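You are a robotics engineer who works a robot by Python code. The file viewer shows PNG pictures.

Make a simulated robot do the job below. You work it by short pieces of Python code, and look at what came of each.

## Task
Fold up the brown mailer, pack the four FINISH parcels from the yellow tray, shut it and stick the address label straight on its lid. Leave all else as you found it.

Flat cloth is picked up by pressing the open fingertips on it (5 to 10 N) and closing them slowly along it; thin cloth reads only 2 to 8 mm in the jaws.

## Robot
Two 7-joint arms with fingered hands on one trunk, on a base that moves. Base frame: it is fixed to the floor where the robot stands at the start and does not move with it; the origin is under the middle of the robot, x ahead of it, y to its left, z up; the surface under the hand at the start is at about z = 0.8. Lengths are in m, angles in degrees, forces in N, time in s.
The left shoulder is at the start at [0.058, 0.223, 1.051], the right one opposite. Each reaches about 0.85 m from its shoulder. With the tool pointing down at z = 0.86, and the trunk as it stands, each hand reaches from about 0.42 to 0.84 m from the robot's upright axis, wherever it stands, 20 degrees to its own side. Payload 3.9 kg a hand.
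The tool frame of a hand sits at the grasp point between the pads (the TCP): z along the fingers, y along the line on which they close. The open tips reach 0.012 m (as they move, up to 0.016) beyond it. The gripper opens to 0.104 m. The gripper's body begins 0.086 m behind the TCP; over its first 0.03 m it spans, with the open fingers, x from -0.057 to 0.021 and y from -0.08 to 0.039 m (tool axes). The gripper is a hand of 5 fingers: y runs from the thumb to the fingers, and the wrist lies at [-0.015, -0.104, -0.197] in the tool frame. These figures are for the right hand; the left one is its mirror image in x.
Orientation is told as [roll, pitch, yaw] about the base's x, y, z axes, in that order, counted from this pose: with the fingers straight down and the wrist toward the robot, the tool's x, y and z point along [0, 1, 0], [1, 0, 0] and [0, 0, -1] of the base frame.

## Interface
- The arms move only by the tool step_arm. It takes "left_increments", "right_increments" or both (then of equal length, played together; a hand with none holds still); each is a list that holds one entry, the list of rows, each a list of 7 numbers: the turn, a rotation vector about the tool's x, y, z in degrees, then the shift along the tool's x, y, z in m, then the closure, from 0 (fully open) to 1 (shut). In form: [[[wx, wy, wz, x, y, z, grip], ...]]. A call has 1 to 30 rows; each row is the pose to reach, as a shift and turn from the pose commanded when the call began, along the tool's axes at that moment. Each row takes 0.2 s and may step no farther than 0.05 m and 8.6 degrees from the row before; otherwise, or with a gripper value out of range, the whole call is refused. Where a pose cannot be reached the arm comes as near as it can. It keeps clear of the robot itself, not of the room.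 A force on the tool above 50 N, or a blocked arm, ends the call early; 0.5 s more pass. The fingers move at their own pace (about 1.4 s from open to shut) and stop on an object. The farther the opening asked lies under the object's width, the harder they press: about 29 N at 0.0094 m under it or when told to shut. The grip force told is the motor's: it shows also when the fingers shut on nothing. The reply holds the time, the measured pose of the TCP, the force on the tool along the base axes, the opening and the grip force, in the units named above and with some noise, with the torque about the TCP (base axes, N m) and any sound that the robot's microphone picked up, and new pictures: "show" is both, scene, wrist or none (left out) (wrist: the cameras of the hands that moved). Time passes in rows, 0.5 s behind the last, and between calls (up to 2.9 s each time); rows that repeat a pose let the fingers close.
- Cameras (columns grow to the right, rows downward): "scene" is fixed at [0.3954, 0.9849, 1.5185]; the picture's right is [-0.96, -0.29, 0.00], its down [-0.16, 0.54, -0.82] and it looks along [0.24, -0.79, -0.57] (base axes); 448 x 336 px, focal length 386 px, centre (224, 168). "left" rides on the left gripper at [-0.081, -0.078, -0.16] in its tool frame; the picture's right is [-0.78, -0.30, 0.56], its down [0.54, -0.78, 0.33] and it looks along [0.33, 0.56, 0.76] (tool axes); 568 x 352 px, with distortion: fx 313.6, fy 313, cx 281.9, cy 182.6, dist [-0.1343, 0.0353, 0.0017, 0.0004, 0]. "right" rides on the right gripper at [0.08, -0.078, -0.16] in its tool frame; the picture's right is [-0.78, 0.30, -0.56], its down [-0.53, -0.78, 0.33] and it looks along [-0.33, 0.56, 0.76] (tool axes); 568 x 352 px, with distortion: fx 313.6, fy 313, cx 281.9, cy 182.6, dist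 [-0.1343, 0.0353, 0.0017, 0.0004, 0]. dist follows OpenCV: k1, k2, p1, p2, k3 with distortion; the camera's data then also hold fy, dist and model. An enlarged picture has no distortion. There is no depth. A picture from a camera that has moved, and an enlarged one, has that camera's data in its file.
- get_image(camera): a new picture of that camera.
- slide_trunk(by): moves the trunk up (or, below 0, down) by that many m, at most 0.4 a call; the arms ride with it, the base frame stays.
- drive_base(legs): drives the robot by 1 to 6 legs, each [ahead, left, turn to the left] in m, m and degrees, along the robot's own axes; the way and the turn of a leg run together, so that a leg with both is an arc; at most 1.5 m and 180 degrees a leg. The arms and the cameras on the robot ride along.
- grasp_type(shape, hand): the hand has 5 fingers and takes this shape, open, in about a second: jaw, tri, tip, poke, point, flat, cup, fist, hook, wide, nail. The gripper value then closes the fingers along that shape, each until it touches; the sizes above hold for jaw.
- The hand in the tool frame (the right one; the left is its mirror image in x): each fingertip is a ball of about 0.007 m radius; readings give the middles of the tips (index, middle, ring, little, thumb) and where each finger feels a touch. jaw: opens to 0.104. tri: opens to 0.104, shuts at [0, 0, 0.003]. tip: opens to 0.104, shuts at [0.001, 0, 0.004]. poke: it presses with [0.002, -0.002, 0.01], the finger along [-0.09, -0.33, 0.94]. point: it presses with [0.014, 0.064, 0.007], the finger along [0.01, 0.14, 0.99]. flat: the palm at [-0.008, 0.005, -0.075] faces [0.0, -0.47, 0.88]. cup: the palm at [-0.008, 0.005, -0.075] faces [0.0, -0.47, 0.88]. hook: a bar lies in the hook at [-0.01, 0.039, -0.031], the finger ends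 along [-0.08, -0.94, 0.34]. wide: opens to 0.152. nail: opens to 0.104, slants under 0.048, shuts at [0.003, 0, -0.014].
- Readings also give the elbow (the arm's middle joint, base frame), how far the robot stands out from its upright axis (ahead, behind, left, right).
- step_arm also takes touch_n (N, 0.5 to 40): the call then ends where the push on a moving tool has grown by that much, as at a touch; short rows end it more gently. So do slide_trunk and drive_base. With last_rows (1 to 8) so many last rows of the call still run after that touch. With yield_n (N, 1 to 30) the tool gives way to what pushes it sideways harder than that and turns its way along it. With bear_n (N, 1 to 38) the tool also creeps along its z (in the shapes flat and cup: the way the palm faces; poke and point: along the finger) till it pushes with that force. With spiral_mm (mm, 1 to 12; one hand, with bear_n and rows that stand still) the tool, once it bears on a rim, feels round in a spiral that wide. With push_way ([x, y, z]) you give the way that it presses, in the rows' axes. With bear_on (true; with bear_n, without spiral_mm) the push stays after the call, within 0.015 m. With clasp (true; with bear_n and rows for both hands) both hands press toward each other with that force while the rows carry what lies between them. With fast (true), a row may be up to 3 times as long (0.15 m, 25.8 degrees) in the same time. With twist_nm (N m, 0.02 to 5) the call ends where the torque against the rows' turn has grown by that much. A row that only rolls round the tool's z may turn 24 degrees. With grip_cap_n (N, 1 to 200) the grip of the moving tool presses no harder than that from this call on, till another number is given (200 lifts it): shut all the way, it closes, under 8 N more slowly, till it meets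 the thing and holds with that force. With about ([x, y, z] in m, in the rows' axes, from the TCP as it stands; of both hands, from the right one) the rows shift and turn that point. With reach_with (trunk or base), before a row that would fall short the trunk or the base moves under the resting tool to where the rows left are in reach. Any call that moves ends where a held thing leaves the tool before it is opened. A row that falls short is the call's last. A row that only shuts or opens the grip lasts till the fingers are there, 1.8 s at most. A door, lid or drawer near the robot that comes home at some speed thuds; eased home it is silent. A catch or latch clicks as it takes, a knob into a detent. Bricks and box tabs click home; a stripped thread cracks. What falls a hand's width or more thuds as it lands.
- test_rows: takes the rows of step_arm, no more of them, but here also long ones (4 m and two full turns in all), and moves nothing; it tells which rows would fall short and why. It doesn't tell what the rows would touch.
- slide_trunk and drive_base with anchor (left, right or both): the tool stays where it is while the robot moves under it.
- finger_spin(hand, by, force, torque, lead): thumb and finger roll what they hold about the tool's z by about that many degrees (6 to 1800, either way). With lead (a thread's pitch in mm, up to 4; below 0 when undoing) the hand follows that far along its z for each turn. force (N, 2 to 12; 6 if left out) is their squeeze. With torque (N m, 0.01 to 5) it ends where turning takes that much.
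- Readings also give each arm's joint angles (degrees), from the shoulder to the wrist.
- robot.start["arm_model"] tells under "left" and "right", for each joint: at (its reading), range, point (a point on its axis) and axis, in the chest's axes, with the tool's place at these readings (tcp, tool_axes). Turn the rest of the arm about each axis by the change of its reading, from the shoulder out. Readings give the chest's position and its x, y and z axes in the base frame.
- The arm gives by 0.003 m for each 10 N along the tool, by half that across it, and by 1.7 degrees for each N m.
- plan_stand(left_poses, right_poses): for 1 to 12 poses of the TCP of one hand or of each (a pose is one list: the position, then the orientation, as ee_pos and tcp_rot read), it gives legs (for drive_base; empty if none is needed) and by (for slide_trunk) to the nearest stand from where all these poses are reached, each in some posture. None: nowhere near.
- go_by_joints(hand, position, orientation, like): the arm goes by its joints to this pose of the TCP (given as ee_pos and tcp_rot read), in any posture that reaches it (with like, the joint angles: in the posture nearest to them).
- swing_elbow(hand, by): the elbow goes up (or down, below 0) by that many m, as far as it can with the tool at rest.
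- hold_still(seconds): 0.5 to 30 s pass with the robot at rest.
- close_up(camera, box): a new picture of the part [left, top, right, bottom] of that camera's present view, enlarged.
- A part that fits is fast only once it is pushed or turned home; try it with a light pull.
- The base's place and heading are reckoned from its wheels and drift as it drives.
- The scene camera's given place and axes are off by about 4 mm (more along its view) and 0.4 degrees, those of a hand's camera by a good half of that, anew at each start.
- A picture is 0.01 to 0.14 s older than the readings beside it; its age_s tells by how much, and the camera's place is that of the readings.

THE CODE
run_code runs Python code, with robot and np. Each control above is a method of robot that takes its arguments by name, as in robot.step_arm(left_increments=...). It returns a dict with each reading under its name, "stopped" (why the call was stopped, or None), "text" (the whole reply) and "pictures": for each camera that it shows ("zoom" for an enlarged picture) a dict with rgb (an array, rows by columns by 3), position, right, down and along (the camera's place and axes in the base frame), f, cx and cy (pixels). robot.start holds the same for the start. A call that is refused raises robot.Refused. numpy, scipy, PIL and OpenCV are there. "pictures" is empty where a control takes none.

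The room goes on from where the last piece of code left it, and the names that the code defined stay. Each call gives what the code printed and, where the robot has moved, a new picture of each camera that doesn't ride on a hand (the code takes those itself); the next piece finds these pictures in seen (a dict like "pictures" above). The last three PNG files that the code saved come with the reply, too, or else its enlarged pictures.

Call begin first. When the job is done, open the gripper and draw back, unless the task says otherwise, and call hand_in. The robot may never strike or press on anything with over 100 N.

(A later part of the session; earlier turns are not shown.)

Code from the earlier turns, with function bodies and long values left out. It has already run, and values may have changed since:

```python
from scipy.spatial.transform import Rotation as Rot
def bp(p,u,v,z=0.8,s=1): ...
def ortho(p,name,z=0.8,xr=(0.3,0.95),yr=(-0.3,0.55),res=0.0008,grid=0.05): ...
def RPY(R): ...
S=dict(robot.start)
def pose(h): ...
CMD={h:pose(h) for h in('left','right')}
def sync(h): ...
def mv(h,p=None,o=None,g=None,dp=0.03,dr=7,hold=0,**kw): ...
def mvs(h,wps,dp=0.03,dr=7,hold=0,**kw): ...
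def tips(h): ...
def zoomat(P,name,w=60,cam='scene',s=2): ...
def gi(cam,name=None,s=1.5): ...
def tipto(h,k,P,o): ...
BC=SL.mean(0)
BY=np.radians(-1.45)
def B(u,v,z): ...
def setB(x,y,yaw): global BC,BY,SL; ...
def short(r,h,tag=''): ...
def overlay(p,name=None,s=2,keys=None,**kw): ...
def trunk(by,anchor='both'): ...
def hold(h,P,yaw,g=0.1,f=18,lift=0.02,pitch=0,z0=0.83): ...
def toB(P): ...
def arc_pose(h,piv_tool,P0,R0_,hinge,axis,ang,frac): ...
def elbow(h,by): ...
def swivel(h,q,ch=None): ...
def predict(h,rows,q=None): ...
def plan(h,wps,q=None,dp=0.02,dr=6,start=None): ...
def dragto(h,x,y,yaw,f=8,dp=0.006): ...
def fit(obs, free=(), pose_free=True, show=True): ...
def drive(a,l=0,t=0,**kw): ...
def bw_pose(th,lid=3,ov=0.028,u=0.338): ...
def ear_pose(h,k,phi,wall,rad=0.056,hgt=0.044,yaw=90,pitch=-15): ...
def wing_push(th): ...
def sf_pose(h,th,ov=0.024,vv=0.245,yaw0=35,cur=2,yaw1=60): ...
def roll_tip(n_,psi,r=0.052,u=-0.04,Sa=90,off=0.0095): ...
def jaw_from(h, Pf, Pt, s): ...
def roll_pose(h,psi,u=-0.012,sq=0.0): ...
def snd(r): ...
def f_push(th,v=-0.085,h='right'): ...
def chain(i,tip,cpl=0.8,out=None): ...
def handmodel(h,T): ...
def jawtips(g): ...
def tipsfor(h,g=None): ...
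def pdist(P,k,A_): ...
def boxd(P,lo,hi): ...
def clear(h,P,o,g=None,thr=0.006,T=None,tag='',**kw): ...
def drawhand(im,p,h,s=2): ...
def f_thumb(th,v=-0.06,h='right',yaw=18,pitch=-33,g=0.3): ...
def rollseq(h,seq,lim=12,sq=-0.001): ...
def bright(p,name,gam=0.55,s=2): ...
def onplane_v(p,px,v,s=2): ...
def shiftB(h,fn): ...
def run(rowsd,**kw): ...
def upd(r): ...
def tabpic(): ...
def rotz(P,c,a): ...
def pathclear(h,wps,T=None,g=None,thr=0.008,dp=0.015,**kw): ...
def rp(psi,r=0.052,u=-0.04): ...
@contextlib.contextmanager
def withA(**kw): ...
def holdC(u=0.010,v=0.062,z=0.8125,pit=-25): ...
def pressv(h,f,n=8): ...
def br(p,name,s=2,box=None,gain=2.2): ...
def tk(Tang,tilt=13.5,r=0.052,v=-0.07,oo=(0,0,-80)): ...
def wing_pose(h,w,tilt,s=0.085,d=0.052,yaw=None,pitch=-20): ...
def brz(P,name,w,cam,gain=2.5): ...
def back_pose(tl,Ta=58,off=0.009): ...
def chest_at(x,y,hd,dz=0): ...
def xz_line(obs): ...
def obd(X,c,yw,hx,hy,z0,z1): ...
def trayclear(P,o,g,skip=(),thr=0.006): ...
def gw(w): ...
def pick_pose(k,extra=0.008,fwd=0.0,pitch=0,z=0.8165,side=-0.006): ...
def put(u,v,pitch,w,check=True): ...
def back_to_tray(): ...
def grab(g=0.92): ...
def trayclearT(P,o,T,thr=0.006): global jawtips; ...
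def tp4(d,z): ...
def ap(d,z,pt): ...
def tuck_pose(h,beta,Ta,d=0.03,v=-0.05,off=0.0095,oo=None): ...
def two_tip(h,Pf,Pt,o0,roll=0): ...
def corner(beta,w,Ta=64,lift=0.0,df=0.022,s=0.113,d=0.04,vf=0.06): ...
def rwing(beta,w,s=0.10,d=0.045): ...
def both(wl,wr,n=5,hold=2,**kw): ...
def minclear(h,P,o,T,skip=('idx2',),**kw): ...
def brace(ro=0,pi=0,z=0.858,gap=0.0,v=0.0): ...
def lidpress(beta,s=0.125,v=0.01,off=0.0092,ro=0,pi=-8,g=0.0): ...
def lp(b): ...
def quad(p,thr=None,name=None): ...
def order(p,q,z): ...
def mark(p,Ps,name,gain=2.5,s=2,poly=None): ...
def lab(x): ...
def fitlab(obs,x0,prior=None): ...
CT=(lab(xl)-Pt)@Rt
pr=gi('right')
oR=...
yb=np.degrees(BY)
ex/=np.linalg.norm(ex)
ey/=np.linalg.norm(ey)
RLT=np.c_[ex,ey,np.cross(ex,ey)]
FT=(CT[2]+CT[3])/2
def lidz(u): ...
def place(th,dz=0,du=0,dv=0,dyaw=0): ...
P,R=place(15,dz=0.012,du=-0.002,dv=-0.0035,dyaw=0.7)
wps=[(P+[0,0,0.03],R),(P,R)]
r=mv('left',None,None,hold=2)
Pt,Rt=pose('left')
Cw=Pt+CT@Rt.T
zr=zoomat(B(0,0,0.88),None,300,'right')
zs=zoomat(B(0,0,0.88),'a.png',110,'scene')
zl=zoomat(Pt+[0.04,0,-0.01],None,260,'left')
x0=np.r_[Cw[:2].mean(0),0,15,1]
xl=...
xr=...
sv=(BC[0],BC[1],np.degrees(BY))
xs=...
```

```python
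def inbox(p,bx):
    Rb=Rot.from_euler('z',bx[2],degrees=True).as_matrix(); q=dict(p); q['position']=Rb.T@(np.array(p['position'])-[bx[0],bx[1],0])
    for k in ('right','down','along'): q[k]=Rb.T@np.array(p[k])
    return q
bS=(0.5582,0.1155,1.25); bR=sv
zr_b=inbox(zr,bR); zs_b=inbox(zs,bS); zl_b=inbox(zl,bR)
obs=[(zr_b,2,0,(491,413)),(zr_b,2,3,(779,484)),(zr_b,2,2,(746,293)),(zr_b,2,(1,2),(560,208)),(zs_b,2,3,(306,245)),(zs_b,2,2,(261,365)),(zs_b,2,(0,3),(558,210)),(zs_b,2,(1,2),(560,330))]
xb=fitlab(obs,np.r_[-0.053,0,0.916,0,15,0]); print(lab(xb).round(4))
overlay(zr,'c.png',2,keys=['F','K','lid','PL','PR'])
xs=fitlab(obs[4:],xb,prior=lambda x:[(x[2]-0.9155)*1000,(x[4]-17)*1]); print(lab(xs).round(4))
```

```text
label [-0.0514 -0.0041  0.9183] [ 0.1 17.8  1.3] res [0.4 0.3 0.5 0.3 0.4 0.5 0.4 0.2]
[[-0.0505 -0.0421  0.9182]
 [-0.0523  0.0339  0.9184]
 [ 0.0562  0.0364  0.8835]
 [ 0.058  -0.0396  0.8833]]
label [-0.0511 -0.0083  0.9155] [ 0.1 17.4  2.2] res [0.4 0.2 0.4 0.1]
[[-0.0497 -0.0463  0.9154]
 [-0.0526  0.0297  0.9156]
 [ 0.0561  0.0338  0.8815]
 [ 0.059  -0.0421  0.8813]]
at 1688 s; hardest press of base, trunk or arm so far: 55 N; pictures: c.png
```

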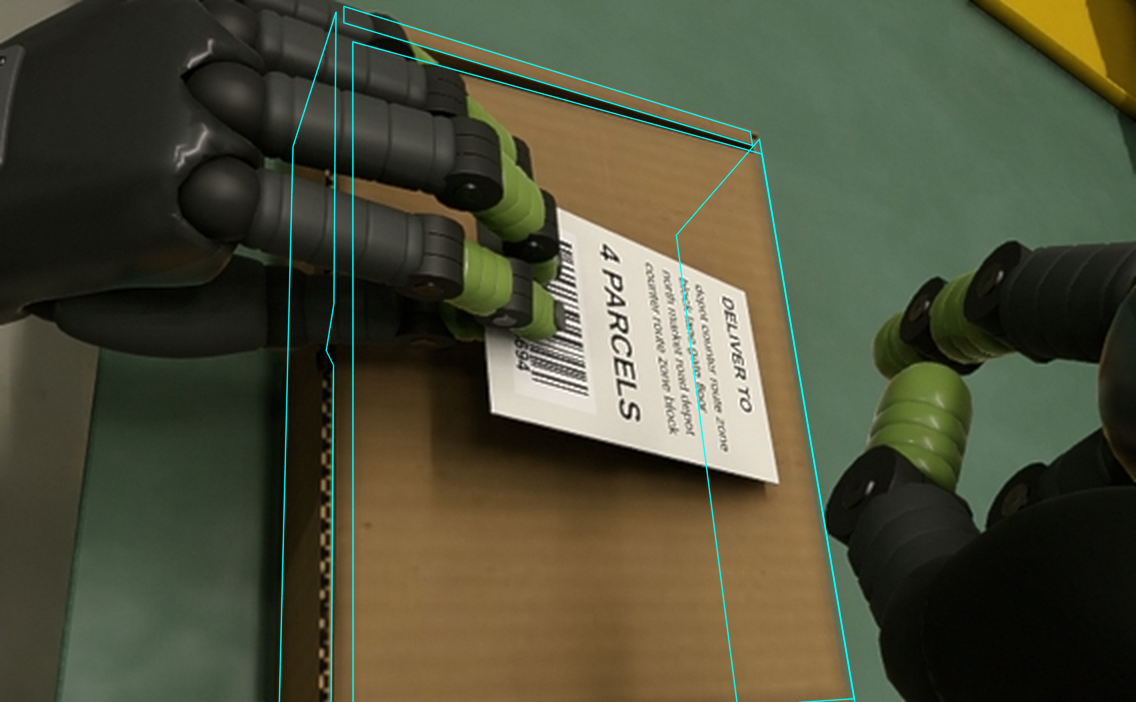

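```python
Pc,Rc=CMD['left']; far=B(0.057,-0.0016,0.8835); Rz=Rot.from_euler('z',-1.3,degrees=True).as_matrix()
Pn=far+Rz@(Pc-far)+[0,0.002,-0.002]; Rn=Rz@Rc
r=mv('left',Pn,Rn,hold=2); short(r,'left')
oo=[0,-10,68]
Ppin=tipto('right',0,B(0.0515,0,0.877+0.0075+0.002),oo)
wps=[(Ppin+[0,-0.01,0.06],oo),(Ppin+[0,0,0.015],oo)]
plan('right',wps+[(Ppin,oo)]); pathclear('right',wps+[(Ppin,oo)],T=S['right_fingertips'],thr=0.025)
r=mvs('right',wps,dp=0.02); r=mv('right',None,None,hold=2); short(r,'right'); print(S['right_joint angles'],S['right_elbow'])
pr=gi('right'); overlay(pr,'c.png',2,keys=['F','K','lid','PL','PR']); br(pr,'b.png',2,gain=1.1); zs=zoomat(B(0,0,0.88),'a.png',110,'scene')
```

```text
l [0.5185, 0.1003, 0.9116] F [-0.22, 0.19, -0.21] [[-0.0069, 0.0031, 0.0024], [0.0116, 0.0006, 0.0019], [0.0271, -0.0008, 0.0], None, [-0.0004, 0.0024, 0.0022]]  
plan right err 0.0000 margin 11 at 10/11 [79, -12, -52, 17, 84, -56, -56] elbow zmin 1.069 wrist zmin 1.052 end q [79, -12, -52, 17, 84, -56, -56] elbow [ 0.29 -0.21  1.08]
path: idx2-lid 2@[0.603, 0.039, 0.876], idx1-lid 21@[0.603, 0.039, 0.876], idx2-K 22@[0.603, 0.039, 0.876], thb2-lid 25@[0.603, 0.039, 0.876]
 r [0.6014, 0.0384, 0.891] F [0.52, 0.0, -0.07] None  
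[80.3, -7.3, -63.4, 26.6, 92.8, -54.9, -49.3] [0.2919, -0.2247, 1.0779]
at 1692 s; hardest press of base, trunk or arm so far: 55 N; pictures: scene, c.png, b.png, a.png
```

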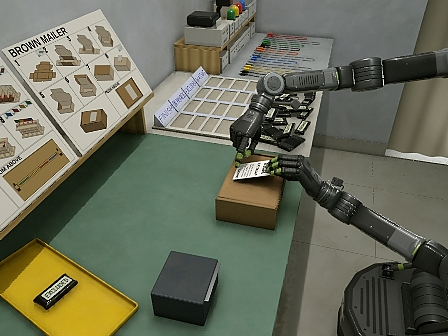

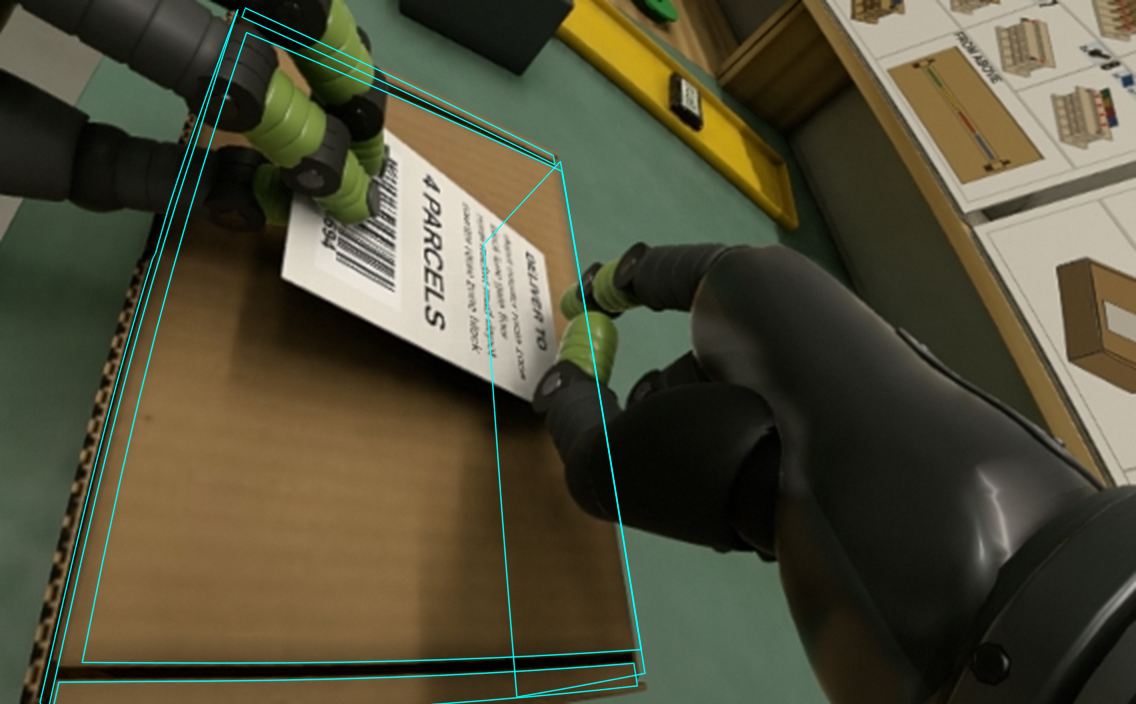

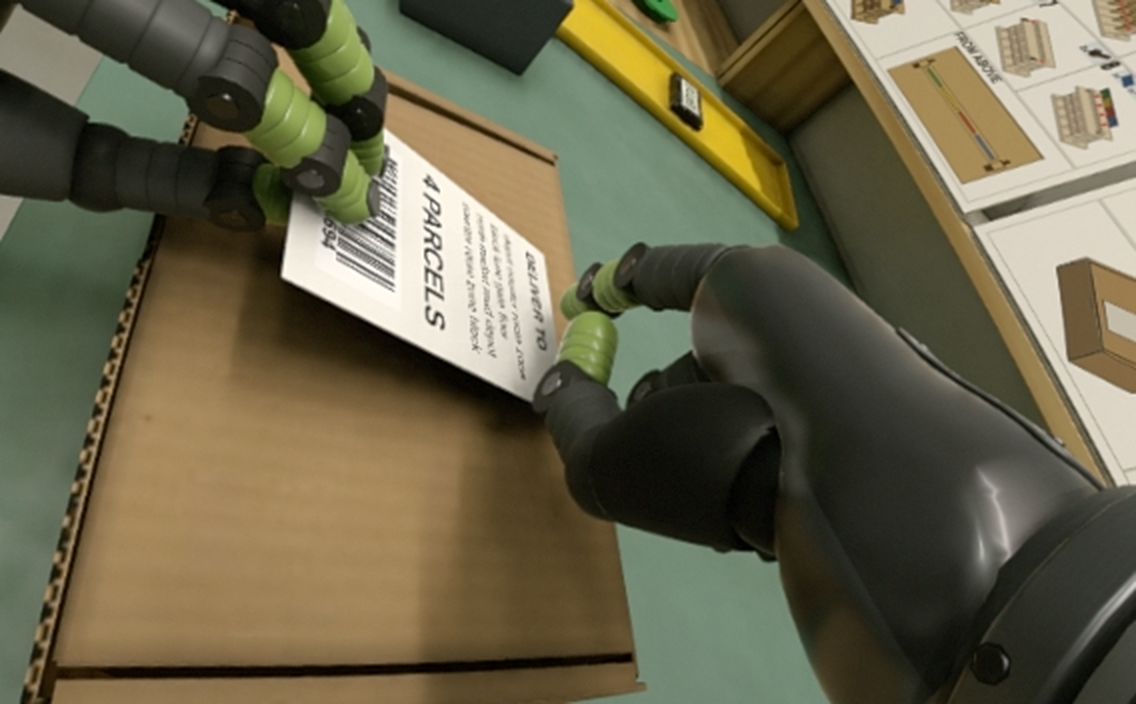

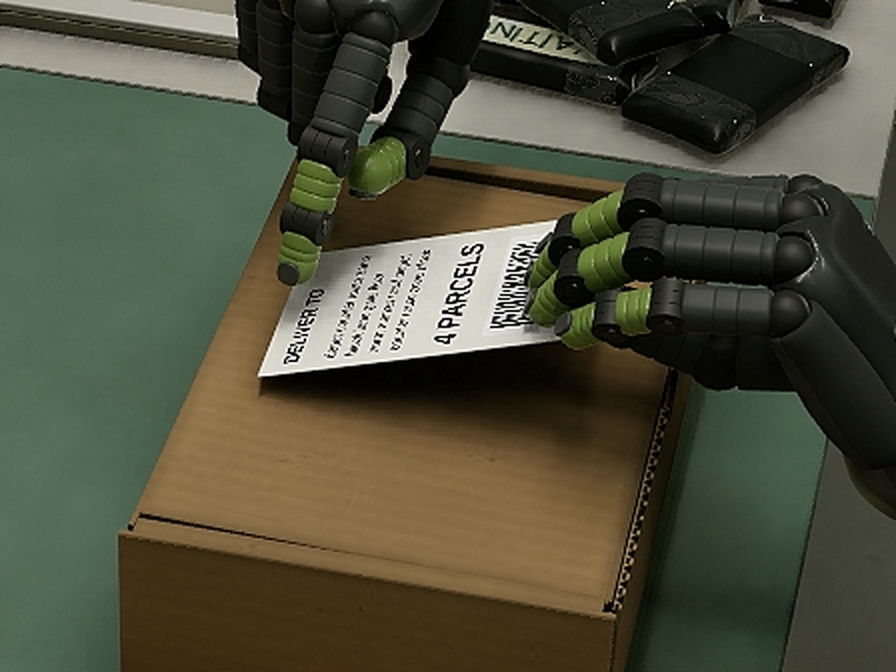

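```python
pr_b=inbox(pr,bR); zs_b=inbox(zs,bS)
sv=(BC[0],BC[1],np.degrees(BY))
fit([(pr,2,'SL',(0.080,0.1965,-0.0015),(558,156)),(pr,2,'SR',(0.080,-0.1965,-0.0015),(647,688)),(pr,2,'F',((-0.152,-0.12,0),(-0.152,0.12,0)),(40,640)),(pr,2,'F',((-0.152,-0.12,0),(-0.152,0.12,0)),(110,370)),(pr,2,'F',((-0.152,-0.12,0),(-0.152,0.12,0)),(190,125))])
bR2=(BC[0],BC[1],np.degrees(BY)); pr_b=inbox(pr,bR2)
obs=[(pr_b,2,0,(281,277)),(pr_b,2,2,(546,251)),(pr_b,2,(0,3),(530,402)),(pr_b,2,(1,2),(386,129)),(pr_b,2,(2,3),(556,345)),(zs_b,2,2,(258,376)),(zs_b,2,(0,3),(555,219)),(zs_b,2,(1,2),(555,339)),(zs_b,2,(2,3),(292,287))]
xb=fitlab(obs,np.r_[-0.053,0,0.916,0,17,0]); print(lab(xb).round(4)); print(toB(tips('right')[0]))
oo=[0,-12,58]
Ppin=tipto('right',0,B(0.050,0,0.877+0.0075+0.002),oo)
plan('right',[(Ppin+[0,0,0.015],oo),(Ppin,oo)]); pathclear('right',[(Ppin+[0,0,0.015],oo),(Ppin,oo)],T=S['right_fingertips'],thr=0.025)
```

```text
fit B [0.5601 0.103 ] 0.09 {} res mm [1.  2.6 0.7 0.8 0.6]
label [-5.160e-02 -1.000e-04  9.175e-01] [ 0.8 17.9  1.7] res [0.1 1.2 0.5 0.1 0.2 0.7 0.6 0.3 0.2]
[[-0.0507 -0.0381  0.917 ]
 [-0.0526  0.0379  0.918 ]
 [ 0.0558  0.0411  0.8829]
 [ 0.0577 -0.0349  0.8819]]
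[ 5.120e-02 -9.000e-04  9.015e-01]
plan right err 0.0000 margin 20 at 0/3 [78, -3, -67, 39, 87, -50, -36] elbow zmin 1.048 wrist zmin 1.045 end q [75, 1, -70, 47, 81, -45, -23] elbow [ 0.29 -0.28  1.05]
path: idx2-lid 3@[0.589, 0.042, 0.874], idx1-lid 21@[0.589, 0.042, 0.874], idx2-K 23@[0.589, 0.042, 0.874], mid1-lid 24@[0.589, 0.042, 0.874], mid2-lid 24@[0.589, 0.042, 0.874], thb2-lid 24@[0.589, 0.042, 0.874]
at 1692 s; hardest press of base, trunk or arm so far: 55 N; pictures: none, as the robot has not moved
```

```python
yb=np.degrees(BY)
Pc,Rc=CMD['left']; cen=B(0.003,0.0015,0.90); Rz=Rot.from_euler('z',-1.4,degrees=True).as_matrix()
r=both((cen+Rz@(Pc-cen)+[0.0005,-0.001,-0.002],Rz@Rc),(Ppin+[0,-0.0,0.022],oo),n=4,hold=3)
zs=zoomat(B(0,0,0.88),'a.png',110,'scene'); pr=gi('right'); br(pr,'b.png',2,gain=1.1)
```

```text
l [0.5171, 0.1, 0.9116] F [-0.22, 0.01, 0.05] [[-0.0057, 0.0037, 0.0032], [0.0108, 0.0017, 0.0029], [0.0272, 0.0002, 0.0004], None, [-0.0005, 0.0018, 0.0018]]  
 r [0.5899, 0.0433, 0.8963] F [-0.12, 0.01, -0.33] None  
at 1694 s; hardest press of base, trunk or arm so far: 55 N; pictures: scene, a.png, b.png
```

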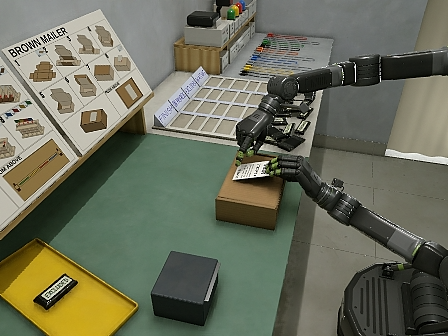

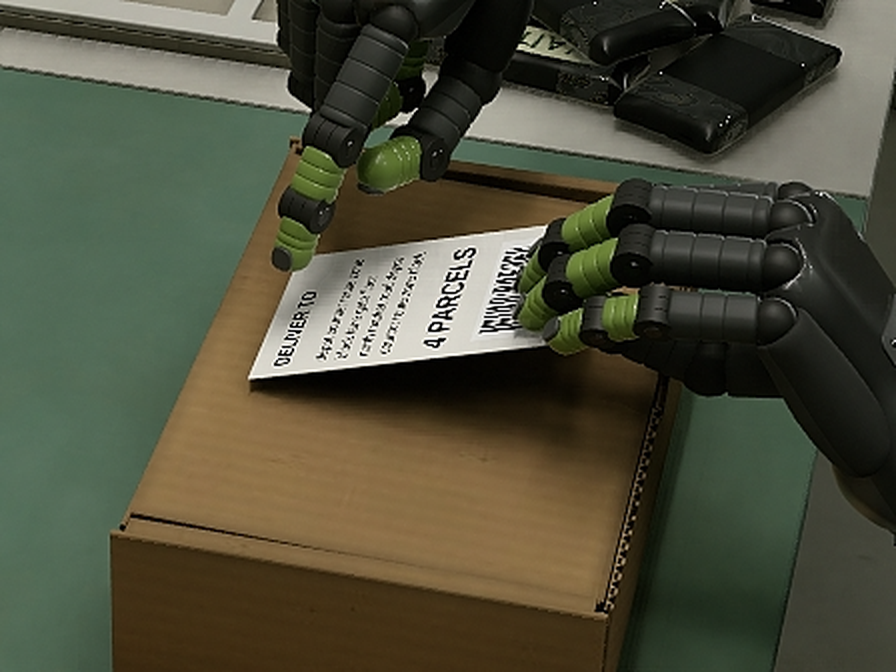

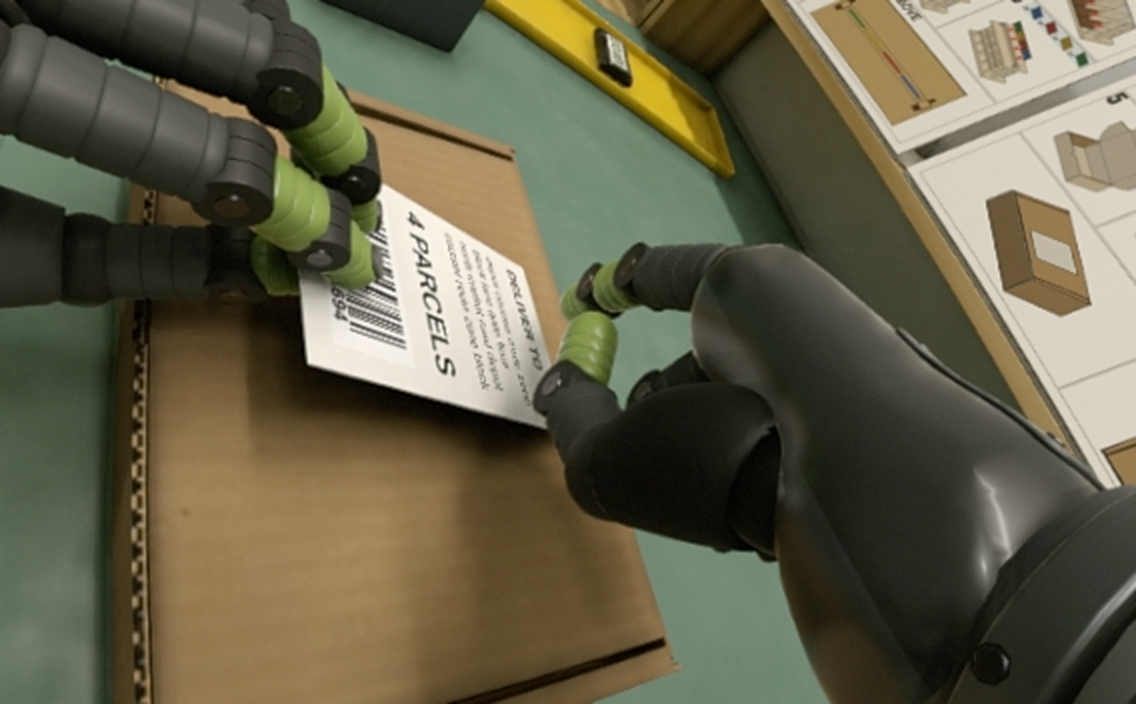

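```python
def ang(a,b): d=np.array(b)-np.array(a); return np.degrees(np.arctan2(d[1],d[0]))
a=bp(zs,249,379,0.8805,2); b=bp(zs,289,275,0.8805,2); c=bp(zs,125,513,0.8765,2); d=bp(zs,268,207,0.8765,2); print('scene far edge',ang(b,a),'back edge',ang(d,c))
a=bp(pr,523,266,0.8805,2); b=bp(pr,551,355,0.8805,2); c=bp(pr,515,162,0.8765,2); d=bp(pr,664,635,0.8765,2); print('right far edge',ang(b,a),'back edge',ang(d,c))
pr_b=inbox(pr,bR2); zs_b=inbox(zs,bS)
obs=[(pr_b,2,0,(307,364)),(pr_b,2,2,(523,266)),(pr_b,2,(0,3),(545,428)),(pr_b,2,(1,2),(385,185)),(pr_b,2,(2,3),(551,355)),(pr_b,2,(0,1),(300,285)),(zs_b,2,2,(249,379)),(zs_b,2,(0,3),(545,226)),(zs_b,2,(1,2),(545,345)),(zs_b,2,(2,3),(289,275))]
xb=fitlab(obs,np.r_[-0.053,0,0.916,0,17,0]); print(lab(xb).round(4)); print(toB(tips('right')[0]))
```

```text
scene far edge 92.65377911036616 back edge 90.87832458533289
right far edge 91.5289268867323 back edge 90.26105200663243
label [-5.150e-02  7.000e-04  9.152e-01] [ 0.1 17.6  0.6] res [0.1 0.4 0.7 0.3 0.9 0.1 1.1 0.1 0.1 0. ]
[[-0.0511 -0.0373  0.9152]
 [-0.0519  0.0387  0.9153]
 [ 0.0568  0.0399  0.8808]
 [ 0.0576 -0.0361  0.8807]]
[0.0506 0.001  0.9083]
at 1694 s; hardest press of base, trunk or arm so far: 55 N; pictures: none, as the robot has not moved
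```

```python
Pc,Rc=CMD['left']; Rz=Rot.from_euler('z',-0.9,degrees=True).as_matrix()
r=mv('left',cen+Rz@(Pc-cen)+[0,-0.001,-0.001],Rz@Rc,hold=2); short(r,'left')
Pc,Rc=CMD['left']
r=mv('left',Pc+[0,0,-0.006],None,dp=0.002,hold=2); short(r,'left'); print(r.get('heard'))
r=mv('right',Ppin+[0,0,0.005],oo,dp=0.005,hold=1); short(r,'right')
r=mv('right',Ppin+[0,0,-0.006],oo,dp=0.0015,touch_n=2.5); short(r,'right'); short(r,'left'); print(r.get('heard'),toB(tips('right')[0]))
zs=zoomat(B(0,0,0.88),'a.png',110,'scene'); pr=gi('right'); br(pr,'b.png',2,gain=1.1)
```

```text
l [0.518, 0.0994, 0.9089] F [0.22, 0.03, -0.43] [[-0.0051, 0.0031, 0.0035], [0.0111, 0.0027, 0.0027], [0.0272, 0.0014, 0.0001], None, [-0.0002, 0.0019, 0.0017]]  
 l [0.5175, 0.0991, 0.9032] F [0.21, 0.39, 0.19] [[-0.0051, 0.0033, 0.0029], [0.0098, 0.002, 0.0032], [0.0281, 0.0008, 0.0012], None, [-0.0003, 0.0011, 0.0027]]  
None
 r [0.5889, 0.0424, 0.8783] F [-0.2, 0.6, -1.1] None  
 r [0.5894, 0.0415, 0.8692] F [0.1, 0.0, 3.0] [[0.0146, 0.0608, 0.0036], None, None, None, None] stopped in row 8 (right hand): the force on the tool changed by as much as was asked; the commanded pose now lies on the row's line, as far along as the tool got 
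 l [0.5173, 0.0991, 0.9035] F [-0.6, -0.2, 0.0] [[-0.006, 0.0024, 0.0028], [0.0114, 0.0023, 0.0034], [0.0266, 0.0006, -0.0002], None, [-0.0002, 0.0023, 0.0024]] stopped in row 8 (right hand): the force on the tool changed by as much as was asked; the commanded pose now lies on the row's line, as far along as the tool got 
None [ 0.0495 -0.0027  0.8836]
at 1699 s; hardest press of base, trunk or arm so far: 55 N; pictures: scene, a.png, b.png
```

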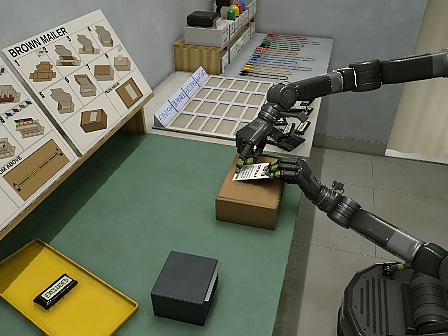

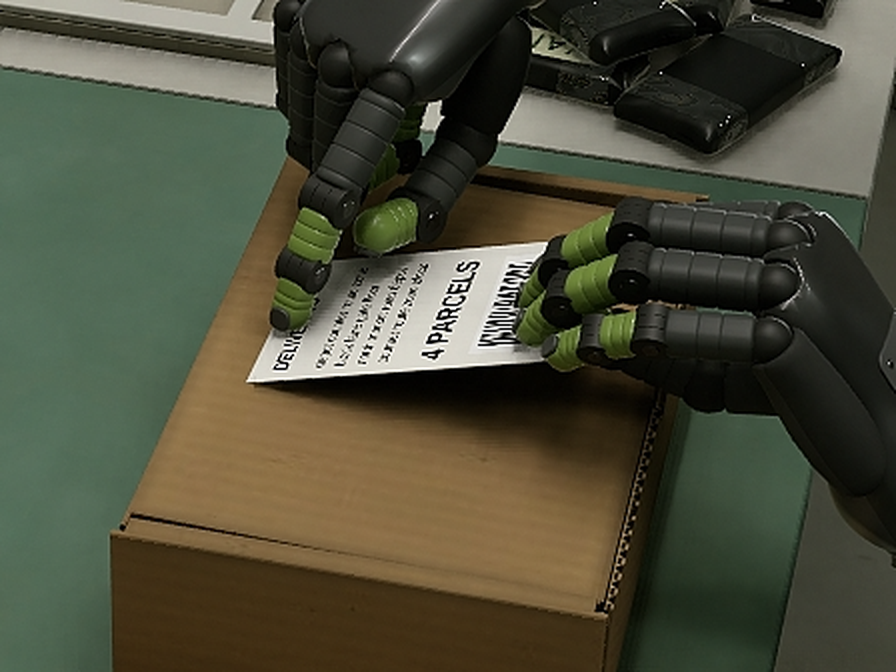

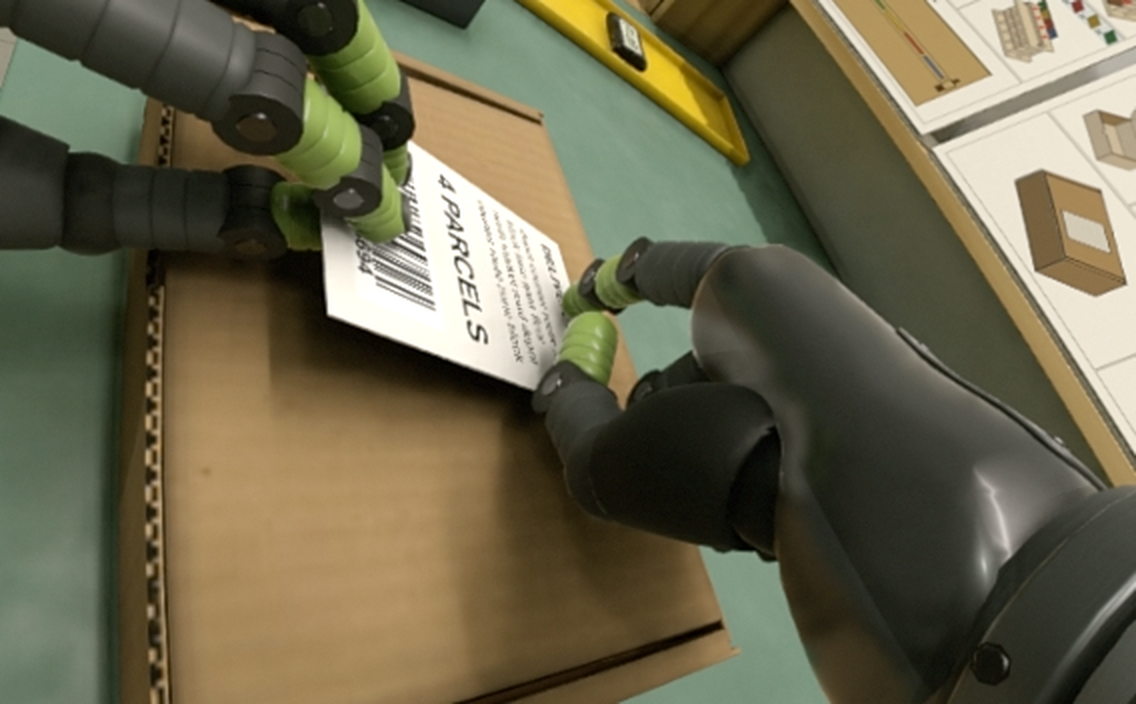

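```python
r=pressv('right',4,8)
Pc,Rc=CMD['left']
r=mv('left',Pc+[0,0,0.001],None,0.88,hold=3); short(r,'left'); short(r,'right'); print(S['left_opening'])
du=B(1,0,0)-B(0,0,0)
r=mv('left',Pc+[0,0,0.001]-0.012*du,None,dp=0.002,hold=1); short(r,'left'); short(r,'right')
zs=zoomat(B(0,0,0.88),'c.png',110,'scene')
r=mv('left',Pc+[0,0,0.002]-0.035*du,None,dp=0.003,hold=2); short(r,'left'); short(r,'right'); print(r.get('heard'))
zs=zoomat(B(0,0,0.88),'a.png',110,'scene'); pr=gi('right'); br(pr,'b.png',2,gain=1.1)
```

```text
press r [0.5893, 0.0412, 0.8687] F [0.44, 0.07, 3.13] [[0.015, 0.0613, 0.0036], None, None, None, None]  
 l [0.5171, 0.099, 0.903] F [-0.3, 0.12, -0.03] [None, None, None, None, [-0.0003, -0.0017, 0.0021]]  
 r [0.5895, 0.0423, 0.8688] F [0.7, 0.22, 3.88] [[0.0153, 0.061, 0.0038], None, None, None, None]  
0.011
 l [0.5045, 0.0993, 0.9043] F [0.0, 0.0, 0.3] None  
 r [0.5892, 0.0425, 0.8689] F [0.8, 0.4, 4.2] [[0.0151, 0.0607, 0.0039], None, None, None, None]  
 l [0.482, 0.0991, 0.905] F [0.01, 0.09, -0.18] None  
 r [0.5891, 0.0436, 0.866] F [-0.67, -0.83, 3.04] [[0.0134, 0.0621, 0.0045], None, None, None, None]  
None
at 1707 s; hardest press of base, trunk or arm so far: 55 N; pictures: scene, c.png, a.png, b.png
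```

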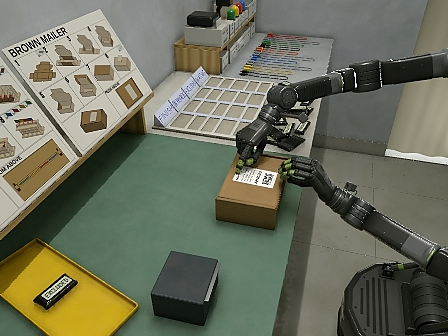

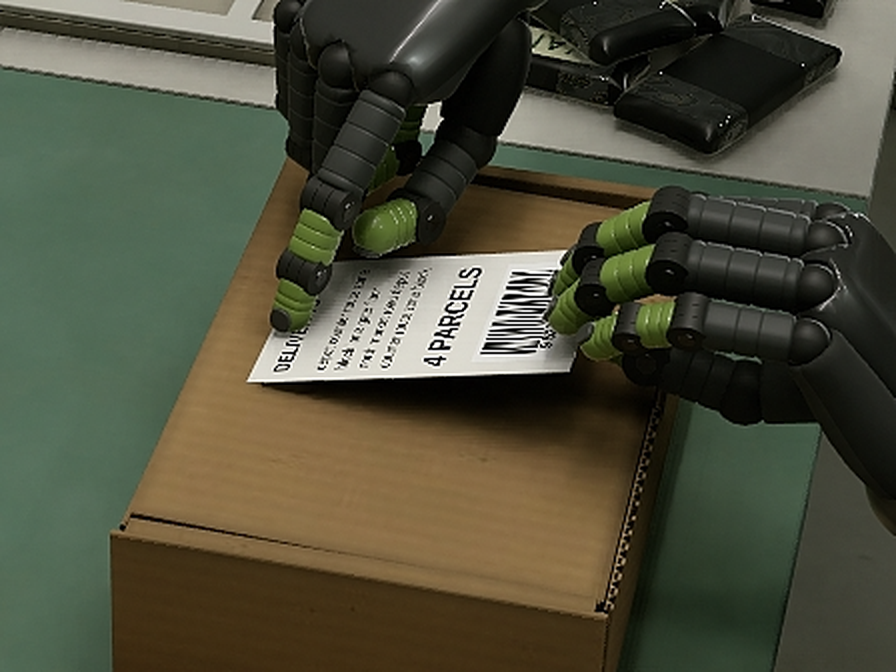

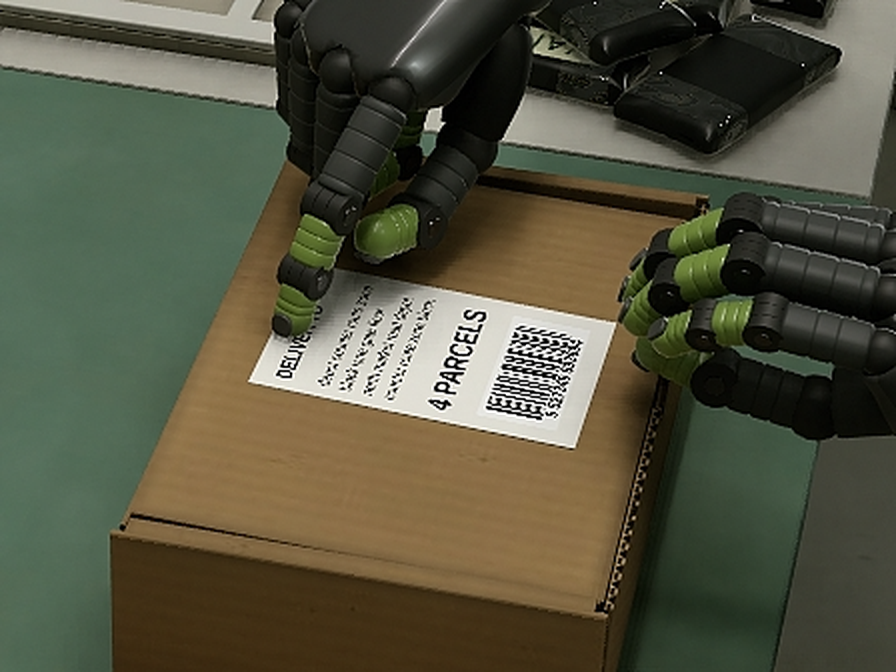

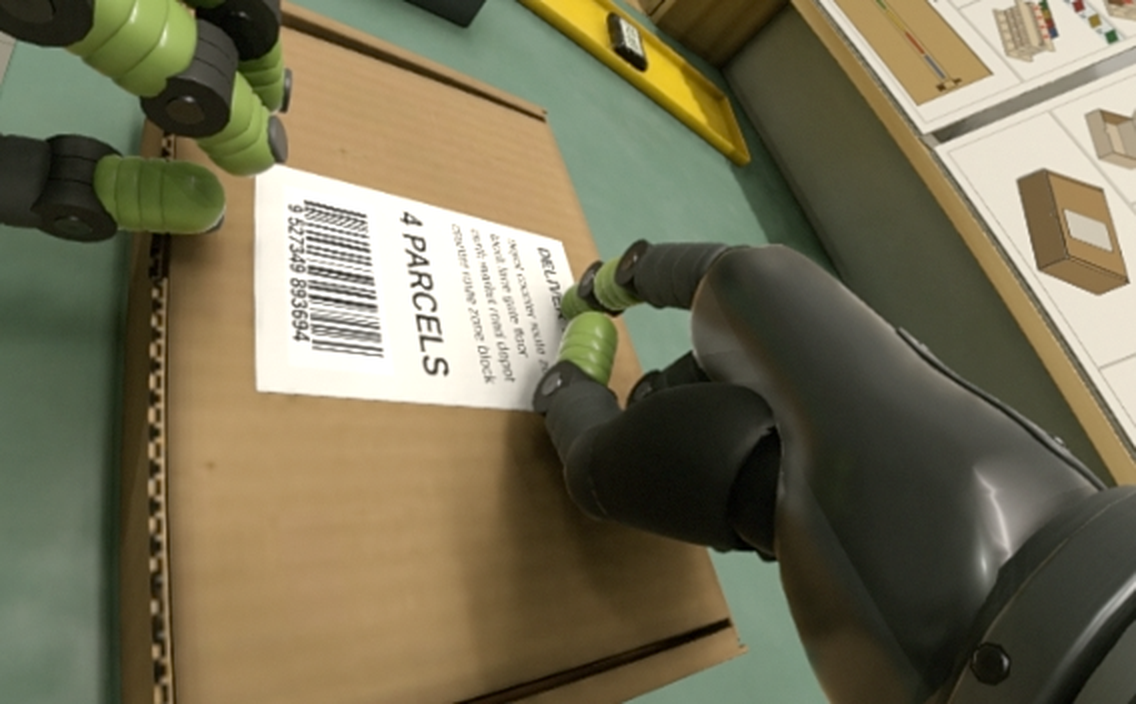

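```python
Pc,Rc=CMD['left']
r=mvs('left',[(Pc+[-0.015,0,0.03],None),(np.r_[0.47,0.25,0.99],[0,-78,0],0.5)],dp=0.02); short(r,'left'); print(S['left_joint angles'],S['left_elbow'])
sync('right'); Pc,Rc=CMD['right']
r=mv('right',Pc+[0,0,0.02],None,dp=0.004); r=mv('right',np.r_[0.57,0.0,0.99],[0,-5,60],dp=0.02,hold=2); short(r,'right')
pr=gi('right'); zs=zoomat(B(0,0,0.88),None,110,'scene')
ortho(pr,'b.png',0.8745,(0.46,0.66),(-0.04,0.25),0.0003); ortho(zs,'a.png',0.8745,(0.46,0.66),(-0.03,0.26),0.0003)
```

```text
l [0.4693, 0.2501, 0.9887] F [0.2, 0.3, -0.3] None  
[-4.2, 36.8, -3.7, 117.7, -88.6, -23.0, 118.7] [-0.031, 0.3605, 0.8795]
 r [0.5688, 0.0007, 0.9887] F [0.19, -0.29, 0.04] None
at 1713 s; hardest press of base, trunk or arm so far: 55 N; pictures: scene, b.png, a.png
```

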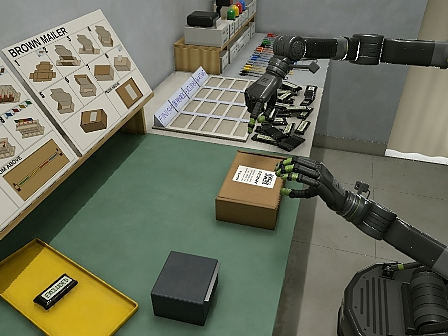

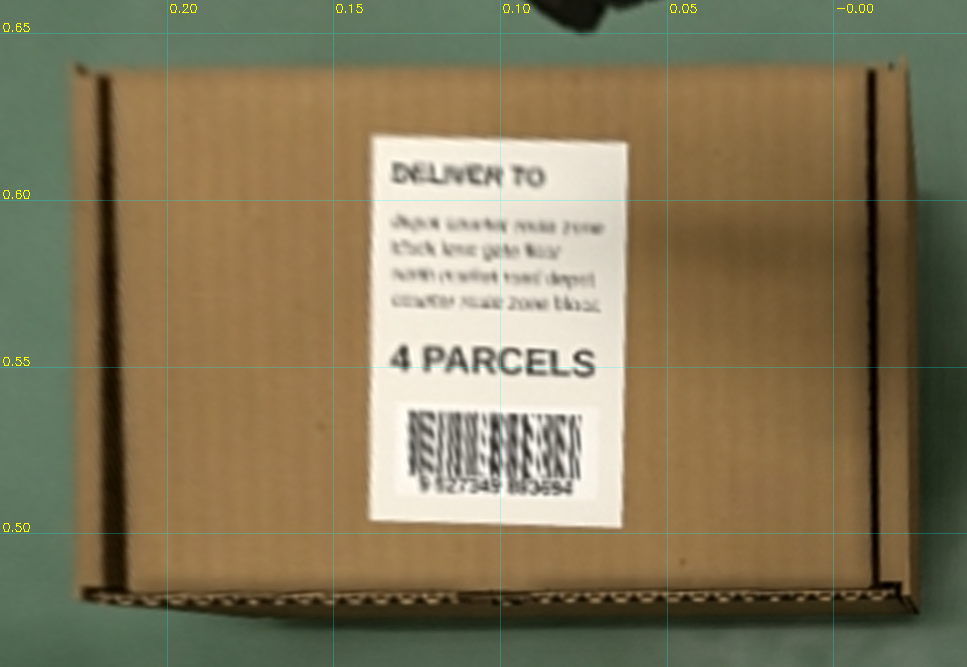

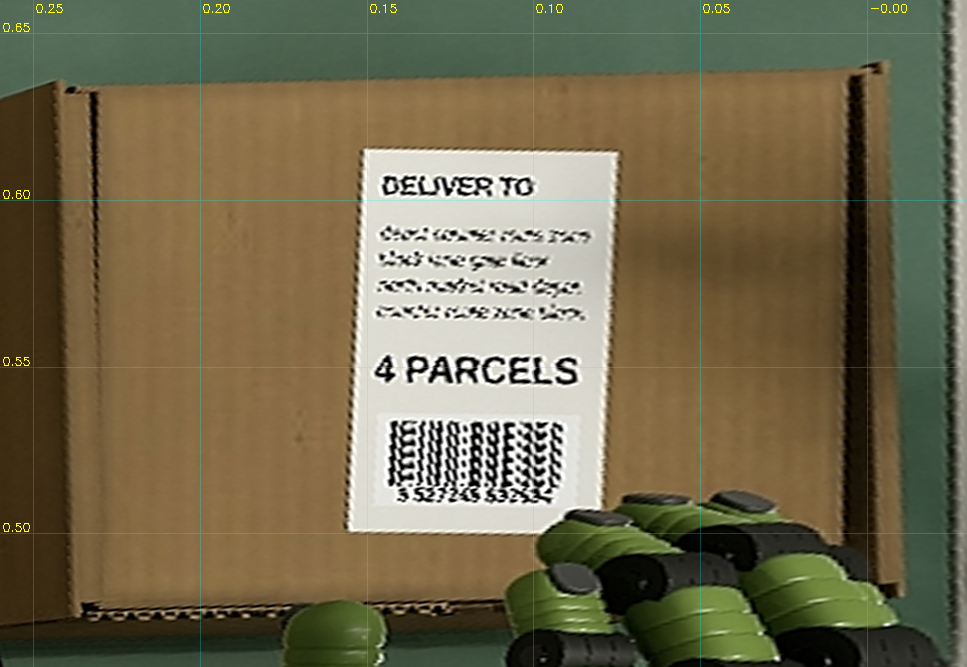

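```python
def labang(show=None):
    z=zoomat(B(0,0,0.875),None,330,'right'); q=quad(z,name=show); 
    # back-project on the sloped lid
    P=[]
    for u,v in q:
        p=bp(z,u,v,0.875,1)
        for _ in range(3): p=bp(z,u,v,lidz(toB(p)[0]),1)
        P.append(toB(p))
    P=np.array(P); c=P.mean(0); k=[int(np.argmax((P[:,0]-c[0])*sx+(P[:,1]-c[1])*sy)) for sx,sy in ((-1,-1),(-1,1),(1,1),(1,-1))]; P=P[k]
    print('centre',c.round(4),'long',round(ang(P[0],P[3]),2),round(ang(P[1],P[2]),2),'short',round(ang(P[0],P[1])-90,2),round(ang(P[3],P[2])-90,2),'size',np.linalg.norm(P[0]-P[3]).round(4),np.linalg.norm(P[0]-P[1]).round(4)); return P
view=(CMD['right'][0].copy(),CMD['right'][1].copy())
Pl0=labang('c.png')
oo2=[0,-35,60]
Pd=tipto('right',0,B(-0.045,0.0,lidz(-0.045)+0.0075),oo2)
wps=[(Pd+[0,0,0.04],oo2),(Pd+[0,0,0.006],oo2)]
plan('right',wps+[(Pd,oo2)]); pathclear('right',wps+[(Pd,oo2)],T=S['right_fingertips'],thr=0.012)
oo2=[0,-24,60]
Pd=tipto('right',0,B(-0.045,0.0,lidz(-0.045)+0.0075),oo2)
wps=[(Pd+[0,0,0.04],oo2),(Pd+[0,0,0.006],oo2)]
plan('right',wps+[(Pd,oo2)]); pathclear('right',wps+[(Pd,oo2)],T=S['right_fingertips'],thr=0.012)
```

```text
centre [ 2.000e-04 -2.600e-03  8.746e-01] long -1.57 -1.72 short -1.67 -1.83 size 0.1133 0.0755
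plan right err 0.0000 margin 34 at 0/10 [87, 11, -75, 63, 87, -53, -13] elbow zmin 0.972 wrist zmin 0.946 end q [60, 18, -76, 80, 67, -15, -9] elbow [ 0.24 -0.37  0.97]
path: mid1-lid -9@[0.501, 0.052, 0.845], mid2-lid -9@[0.501, 0.052, 0.845], rng1-lid -7@[0.501, 0.052, 0.845], rng2-lid -7@[0.501, 0.052, 0.845], thb1-F -2@[0.501, 0.052, 0.845], thb2-F -2@[0.501, 0.052, 0.845], idx2-lid -1@[0.501, 0.052, 0.845], mid2-T 1@[0.501, 0.052, 0.845]
plan right err 0.0000 margin 33 at 0/10 [87, 10, -75, 62, 87, -55, -13] elbow zmin 0.997 wrist zmin 0.993 end q [65, 17, -76, 81, 63, -30, 0] elbow [ 0.26 -0.37  1.  ]
path: idx2-lid -1@[0.498, 0.047, 0.855], mid1-lid 5@[0.498, 0.047, 0.855], mid2-lid 5@[0.498, 0.047, 0.855], rng1-lid 8@[0.498, 0.047, 0.855], rng2-lid 8@[0.498, 0.047, 0.855], mid1-T 9@[0.498, 0.047, 0.855], mid2-T 9@[0.498, 0.047, 0.855], thb1-F 10@[0.498, 0.047, 0.855]
at 1713 s; hardest press of base, trunk or arm so far: 55 N; pictures: c.png
```

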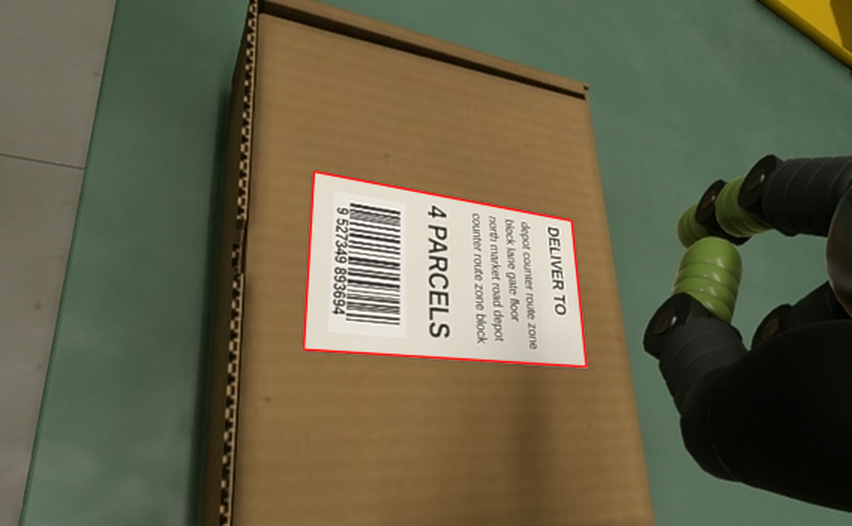

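```python
oo2=[0,-18,60]
Pd=tipto('right',0,B(0.0,-0.0026,lidz(0)+0.0075),oo2)
r=mvs('right',[(Pd+[0,0,0.04],oo2),(Pd+[0,0,0.004],oo2)],dp=0.015); r=mv('right',None,None,hold=1)
r=mv('right',Pd+[0,0,-0.008],None,dp=0.001,touch_n=1.2); short(r,'right'); print(toB(tips('right')[0]))
r=mv('right',None,None,hold=2); short(r,'right')
Pc,Rc=CMD['right']; tp=tips('right')[0]; Rz=Rot.from_euler('z',1.7,degrees=True).as_matrix()
r=mv('right',tp+Rz@(Pc-tp)+[0,0.003,0],Rz@Rc,dp=0.001,hold=2); short(r,'right')
r=mv('right',CMD['right'][0]+[0,0,0.02],None,dp=0.004); r=mv('right',*view,dp=0.02,hold=2)
Pl1=labang('c.png')
```

```text
r [0.5433, 0.0427, 0.8603] F [-0.1, 0.4, 1.0] [[0.0138, 0.0614, 0.0055], None, None, None, None] stopped in row 10 (right hand): the force on the tool changed by as much as was asked; the commanded pose now lies on the row's line, as far along as the tool got 
[ 0.0013 -0.0018  0.8796]
 r [0.5429, 0.0427, 0.8602] F [-0.33, -0.13, 1.17] [[0.0136, 0.0611, 0.0067], None, None, None, None]  
 r [0.5445, 0.0446, 0.8607] F [0.29, -0.76, 1.81] [[0.0132, 0.0605, 0.006], None, None, None, None]  
centre [-1.000e-04 -1.500e-03  8.746e-01] long -1.57 -1.62 short -1.75 -1.75 size 0.1133 0.0754
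at 1725 s; hardest press of base, trunk or arm so far: 55 N; pictures: scene, c.png
```

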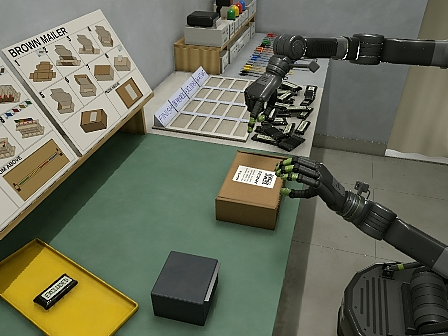

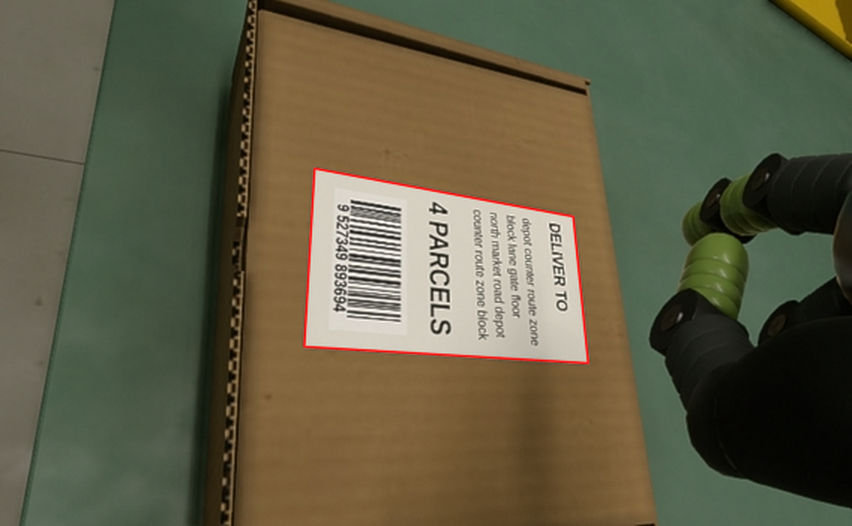

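```python
oo3=[0,-12,55]
pts=[(0,0)]+[(u,v) for u,vs in ((-0.016,(0,-0.028)),(-0.047,(-0.028,0,0.028)),(-0.016,(0.028,)),(0.016,(0.028,)),(0.047,(0.028,0,-0.028)),(0.016,(-0.028,0))) for v in vs]
def Pat(u,v,h): return tipto('right',0,B(u,v-0.002,lidz(u)+0.0055+h),oo3)
plan('right',[(Pat(u,v,0),oo3) for u,v in pts])
r=mv('right',Pat(0,0,0.03),oo3,dp=0.02)
for u,v in pts:
    r=mv('right',Pat(u,v,0.012),oo3,dp=0.012)
    r=mv('right',Pat(u,v,0.003),oo3,dp=0.005)
    r=mv('right',Pat(u,v,-0.012),oo3,dp=0.002,touch_n=7.5)
    r=mv('right',None,None,hold=4); print((u,v),toB(tips('right')[0]).round(4),r['right_mean force'],r.get('heard'))
    r=mv('right',Pat(u,v,0.012),oo3,dp=0.005)
r=mv('right',*view,dp=0.02,hold=2); Pl2=labang('c.png'); zs=zoomat(B(0,0,0.87),'a.png',110,'scene')
```

```text
plan right err 0.0000 margin 20 at 21/30 [75, -3, -70, 45, 74, -43, -16] elbow zmin 1.021 wrist zmin 1.038 end q [72, 6, -71, 63, 67, -45, -6] elbow [ 0.28 -0.31  1.03]
(0, 0) [ 7.000e-04 -8.000e-04  8.785e-01] [-0.05, -0.17, 4.03] None
(-0.016, 0) [-0.016  -0.0022  0.8786] [0.14, 0.26, 3.74] None
(-0.016, -0.028) [-0.0146 -0.0302  0.8789] [0.03, 0.26, 3.99] None
(-0.047, -0.028) [-0.0462 -0.0285  0.8781] [0.29, 0.47, 4.82] None
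(-0.047, 0) [-4.590e-02  1.000e-04  8.775e-01] [0.09, -0.28, 3.52] None
(-0.047, 0.028) [-0.0468  0.0259  0.8788] [0.47, 0.21, 3.83] None
(-0.016, 0.028) [-0.016   0.0282  0.8786] [0.12, -0.85, 4.2] None
(0.016, 0.028) [0.0157 0.0262 0.8794] [0.52, 0.51, 3.63] None
(0.047, 0.028) [0.0459 0.0268 0.8792] [-0.05, -0.37, 4.46] None
(0.047, 0) [0.0461 0.0011 0.8795] [-0.49, -0.34, 3.28] None
(0.047, -0.028) [ 0.0475 -0.0285  0.8803] [-0.65, 0.02, 3.74] None
(0.016, -0.028) [ 0.0167 -0.0293  0.8808] [0.28, 0.39, 3.54] None
(0.016, 0) [ 0.0165 -0.001   0.8795] [-0.04, 0.36, 4.04] None
centre [-0.0012 -0.0011  0.8746] long -1.42 -1.57 short -1.59 -1.68 size 0.1133 0.0755
at 1811 s; hardest press of base, trunk or arm so far: 55 N; pictures: scene, c.png, a.png
```

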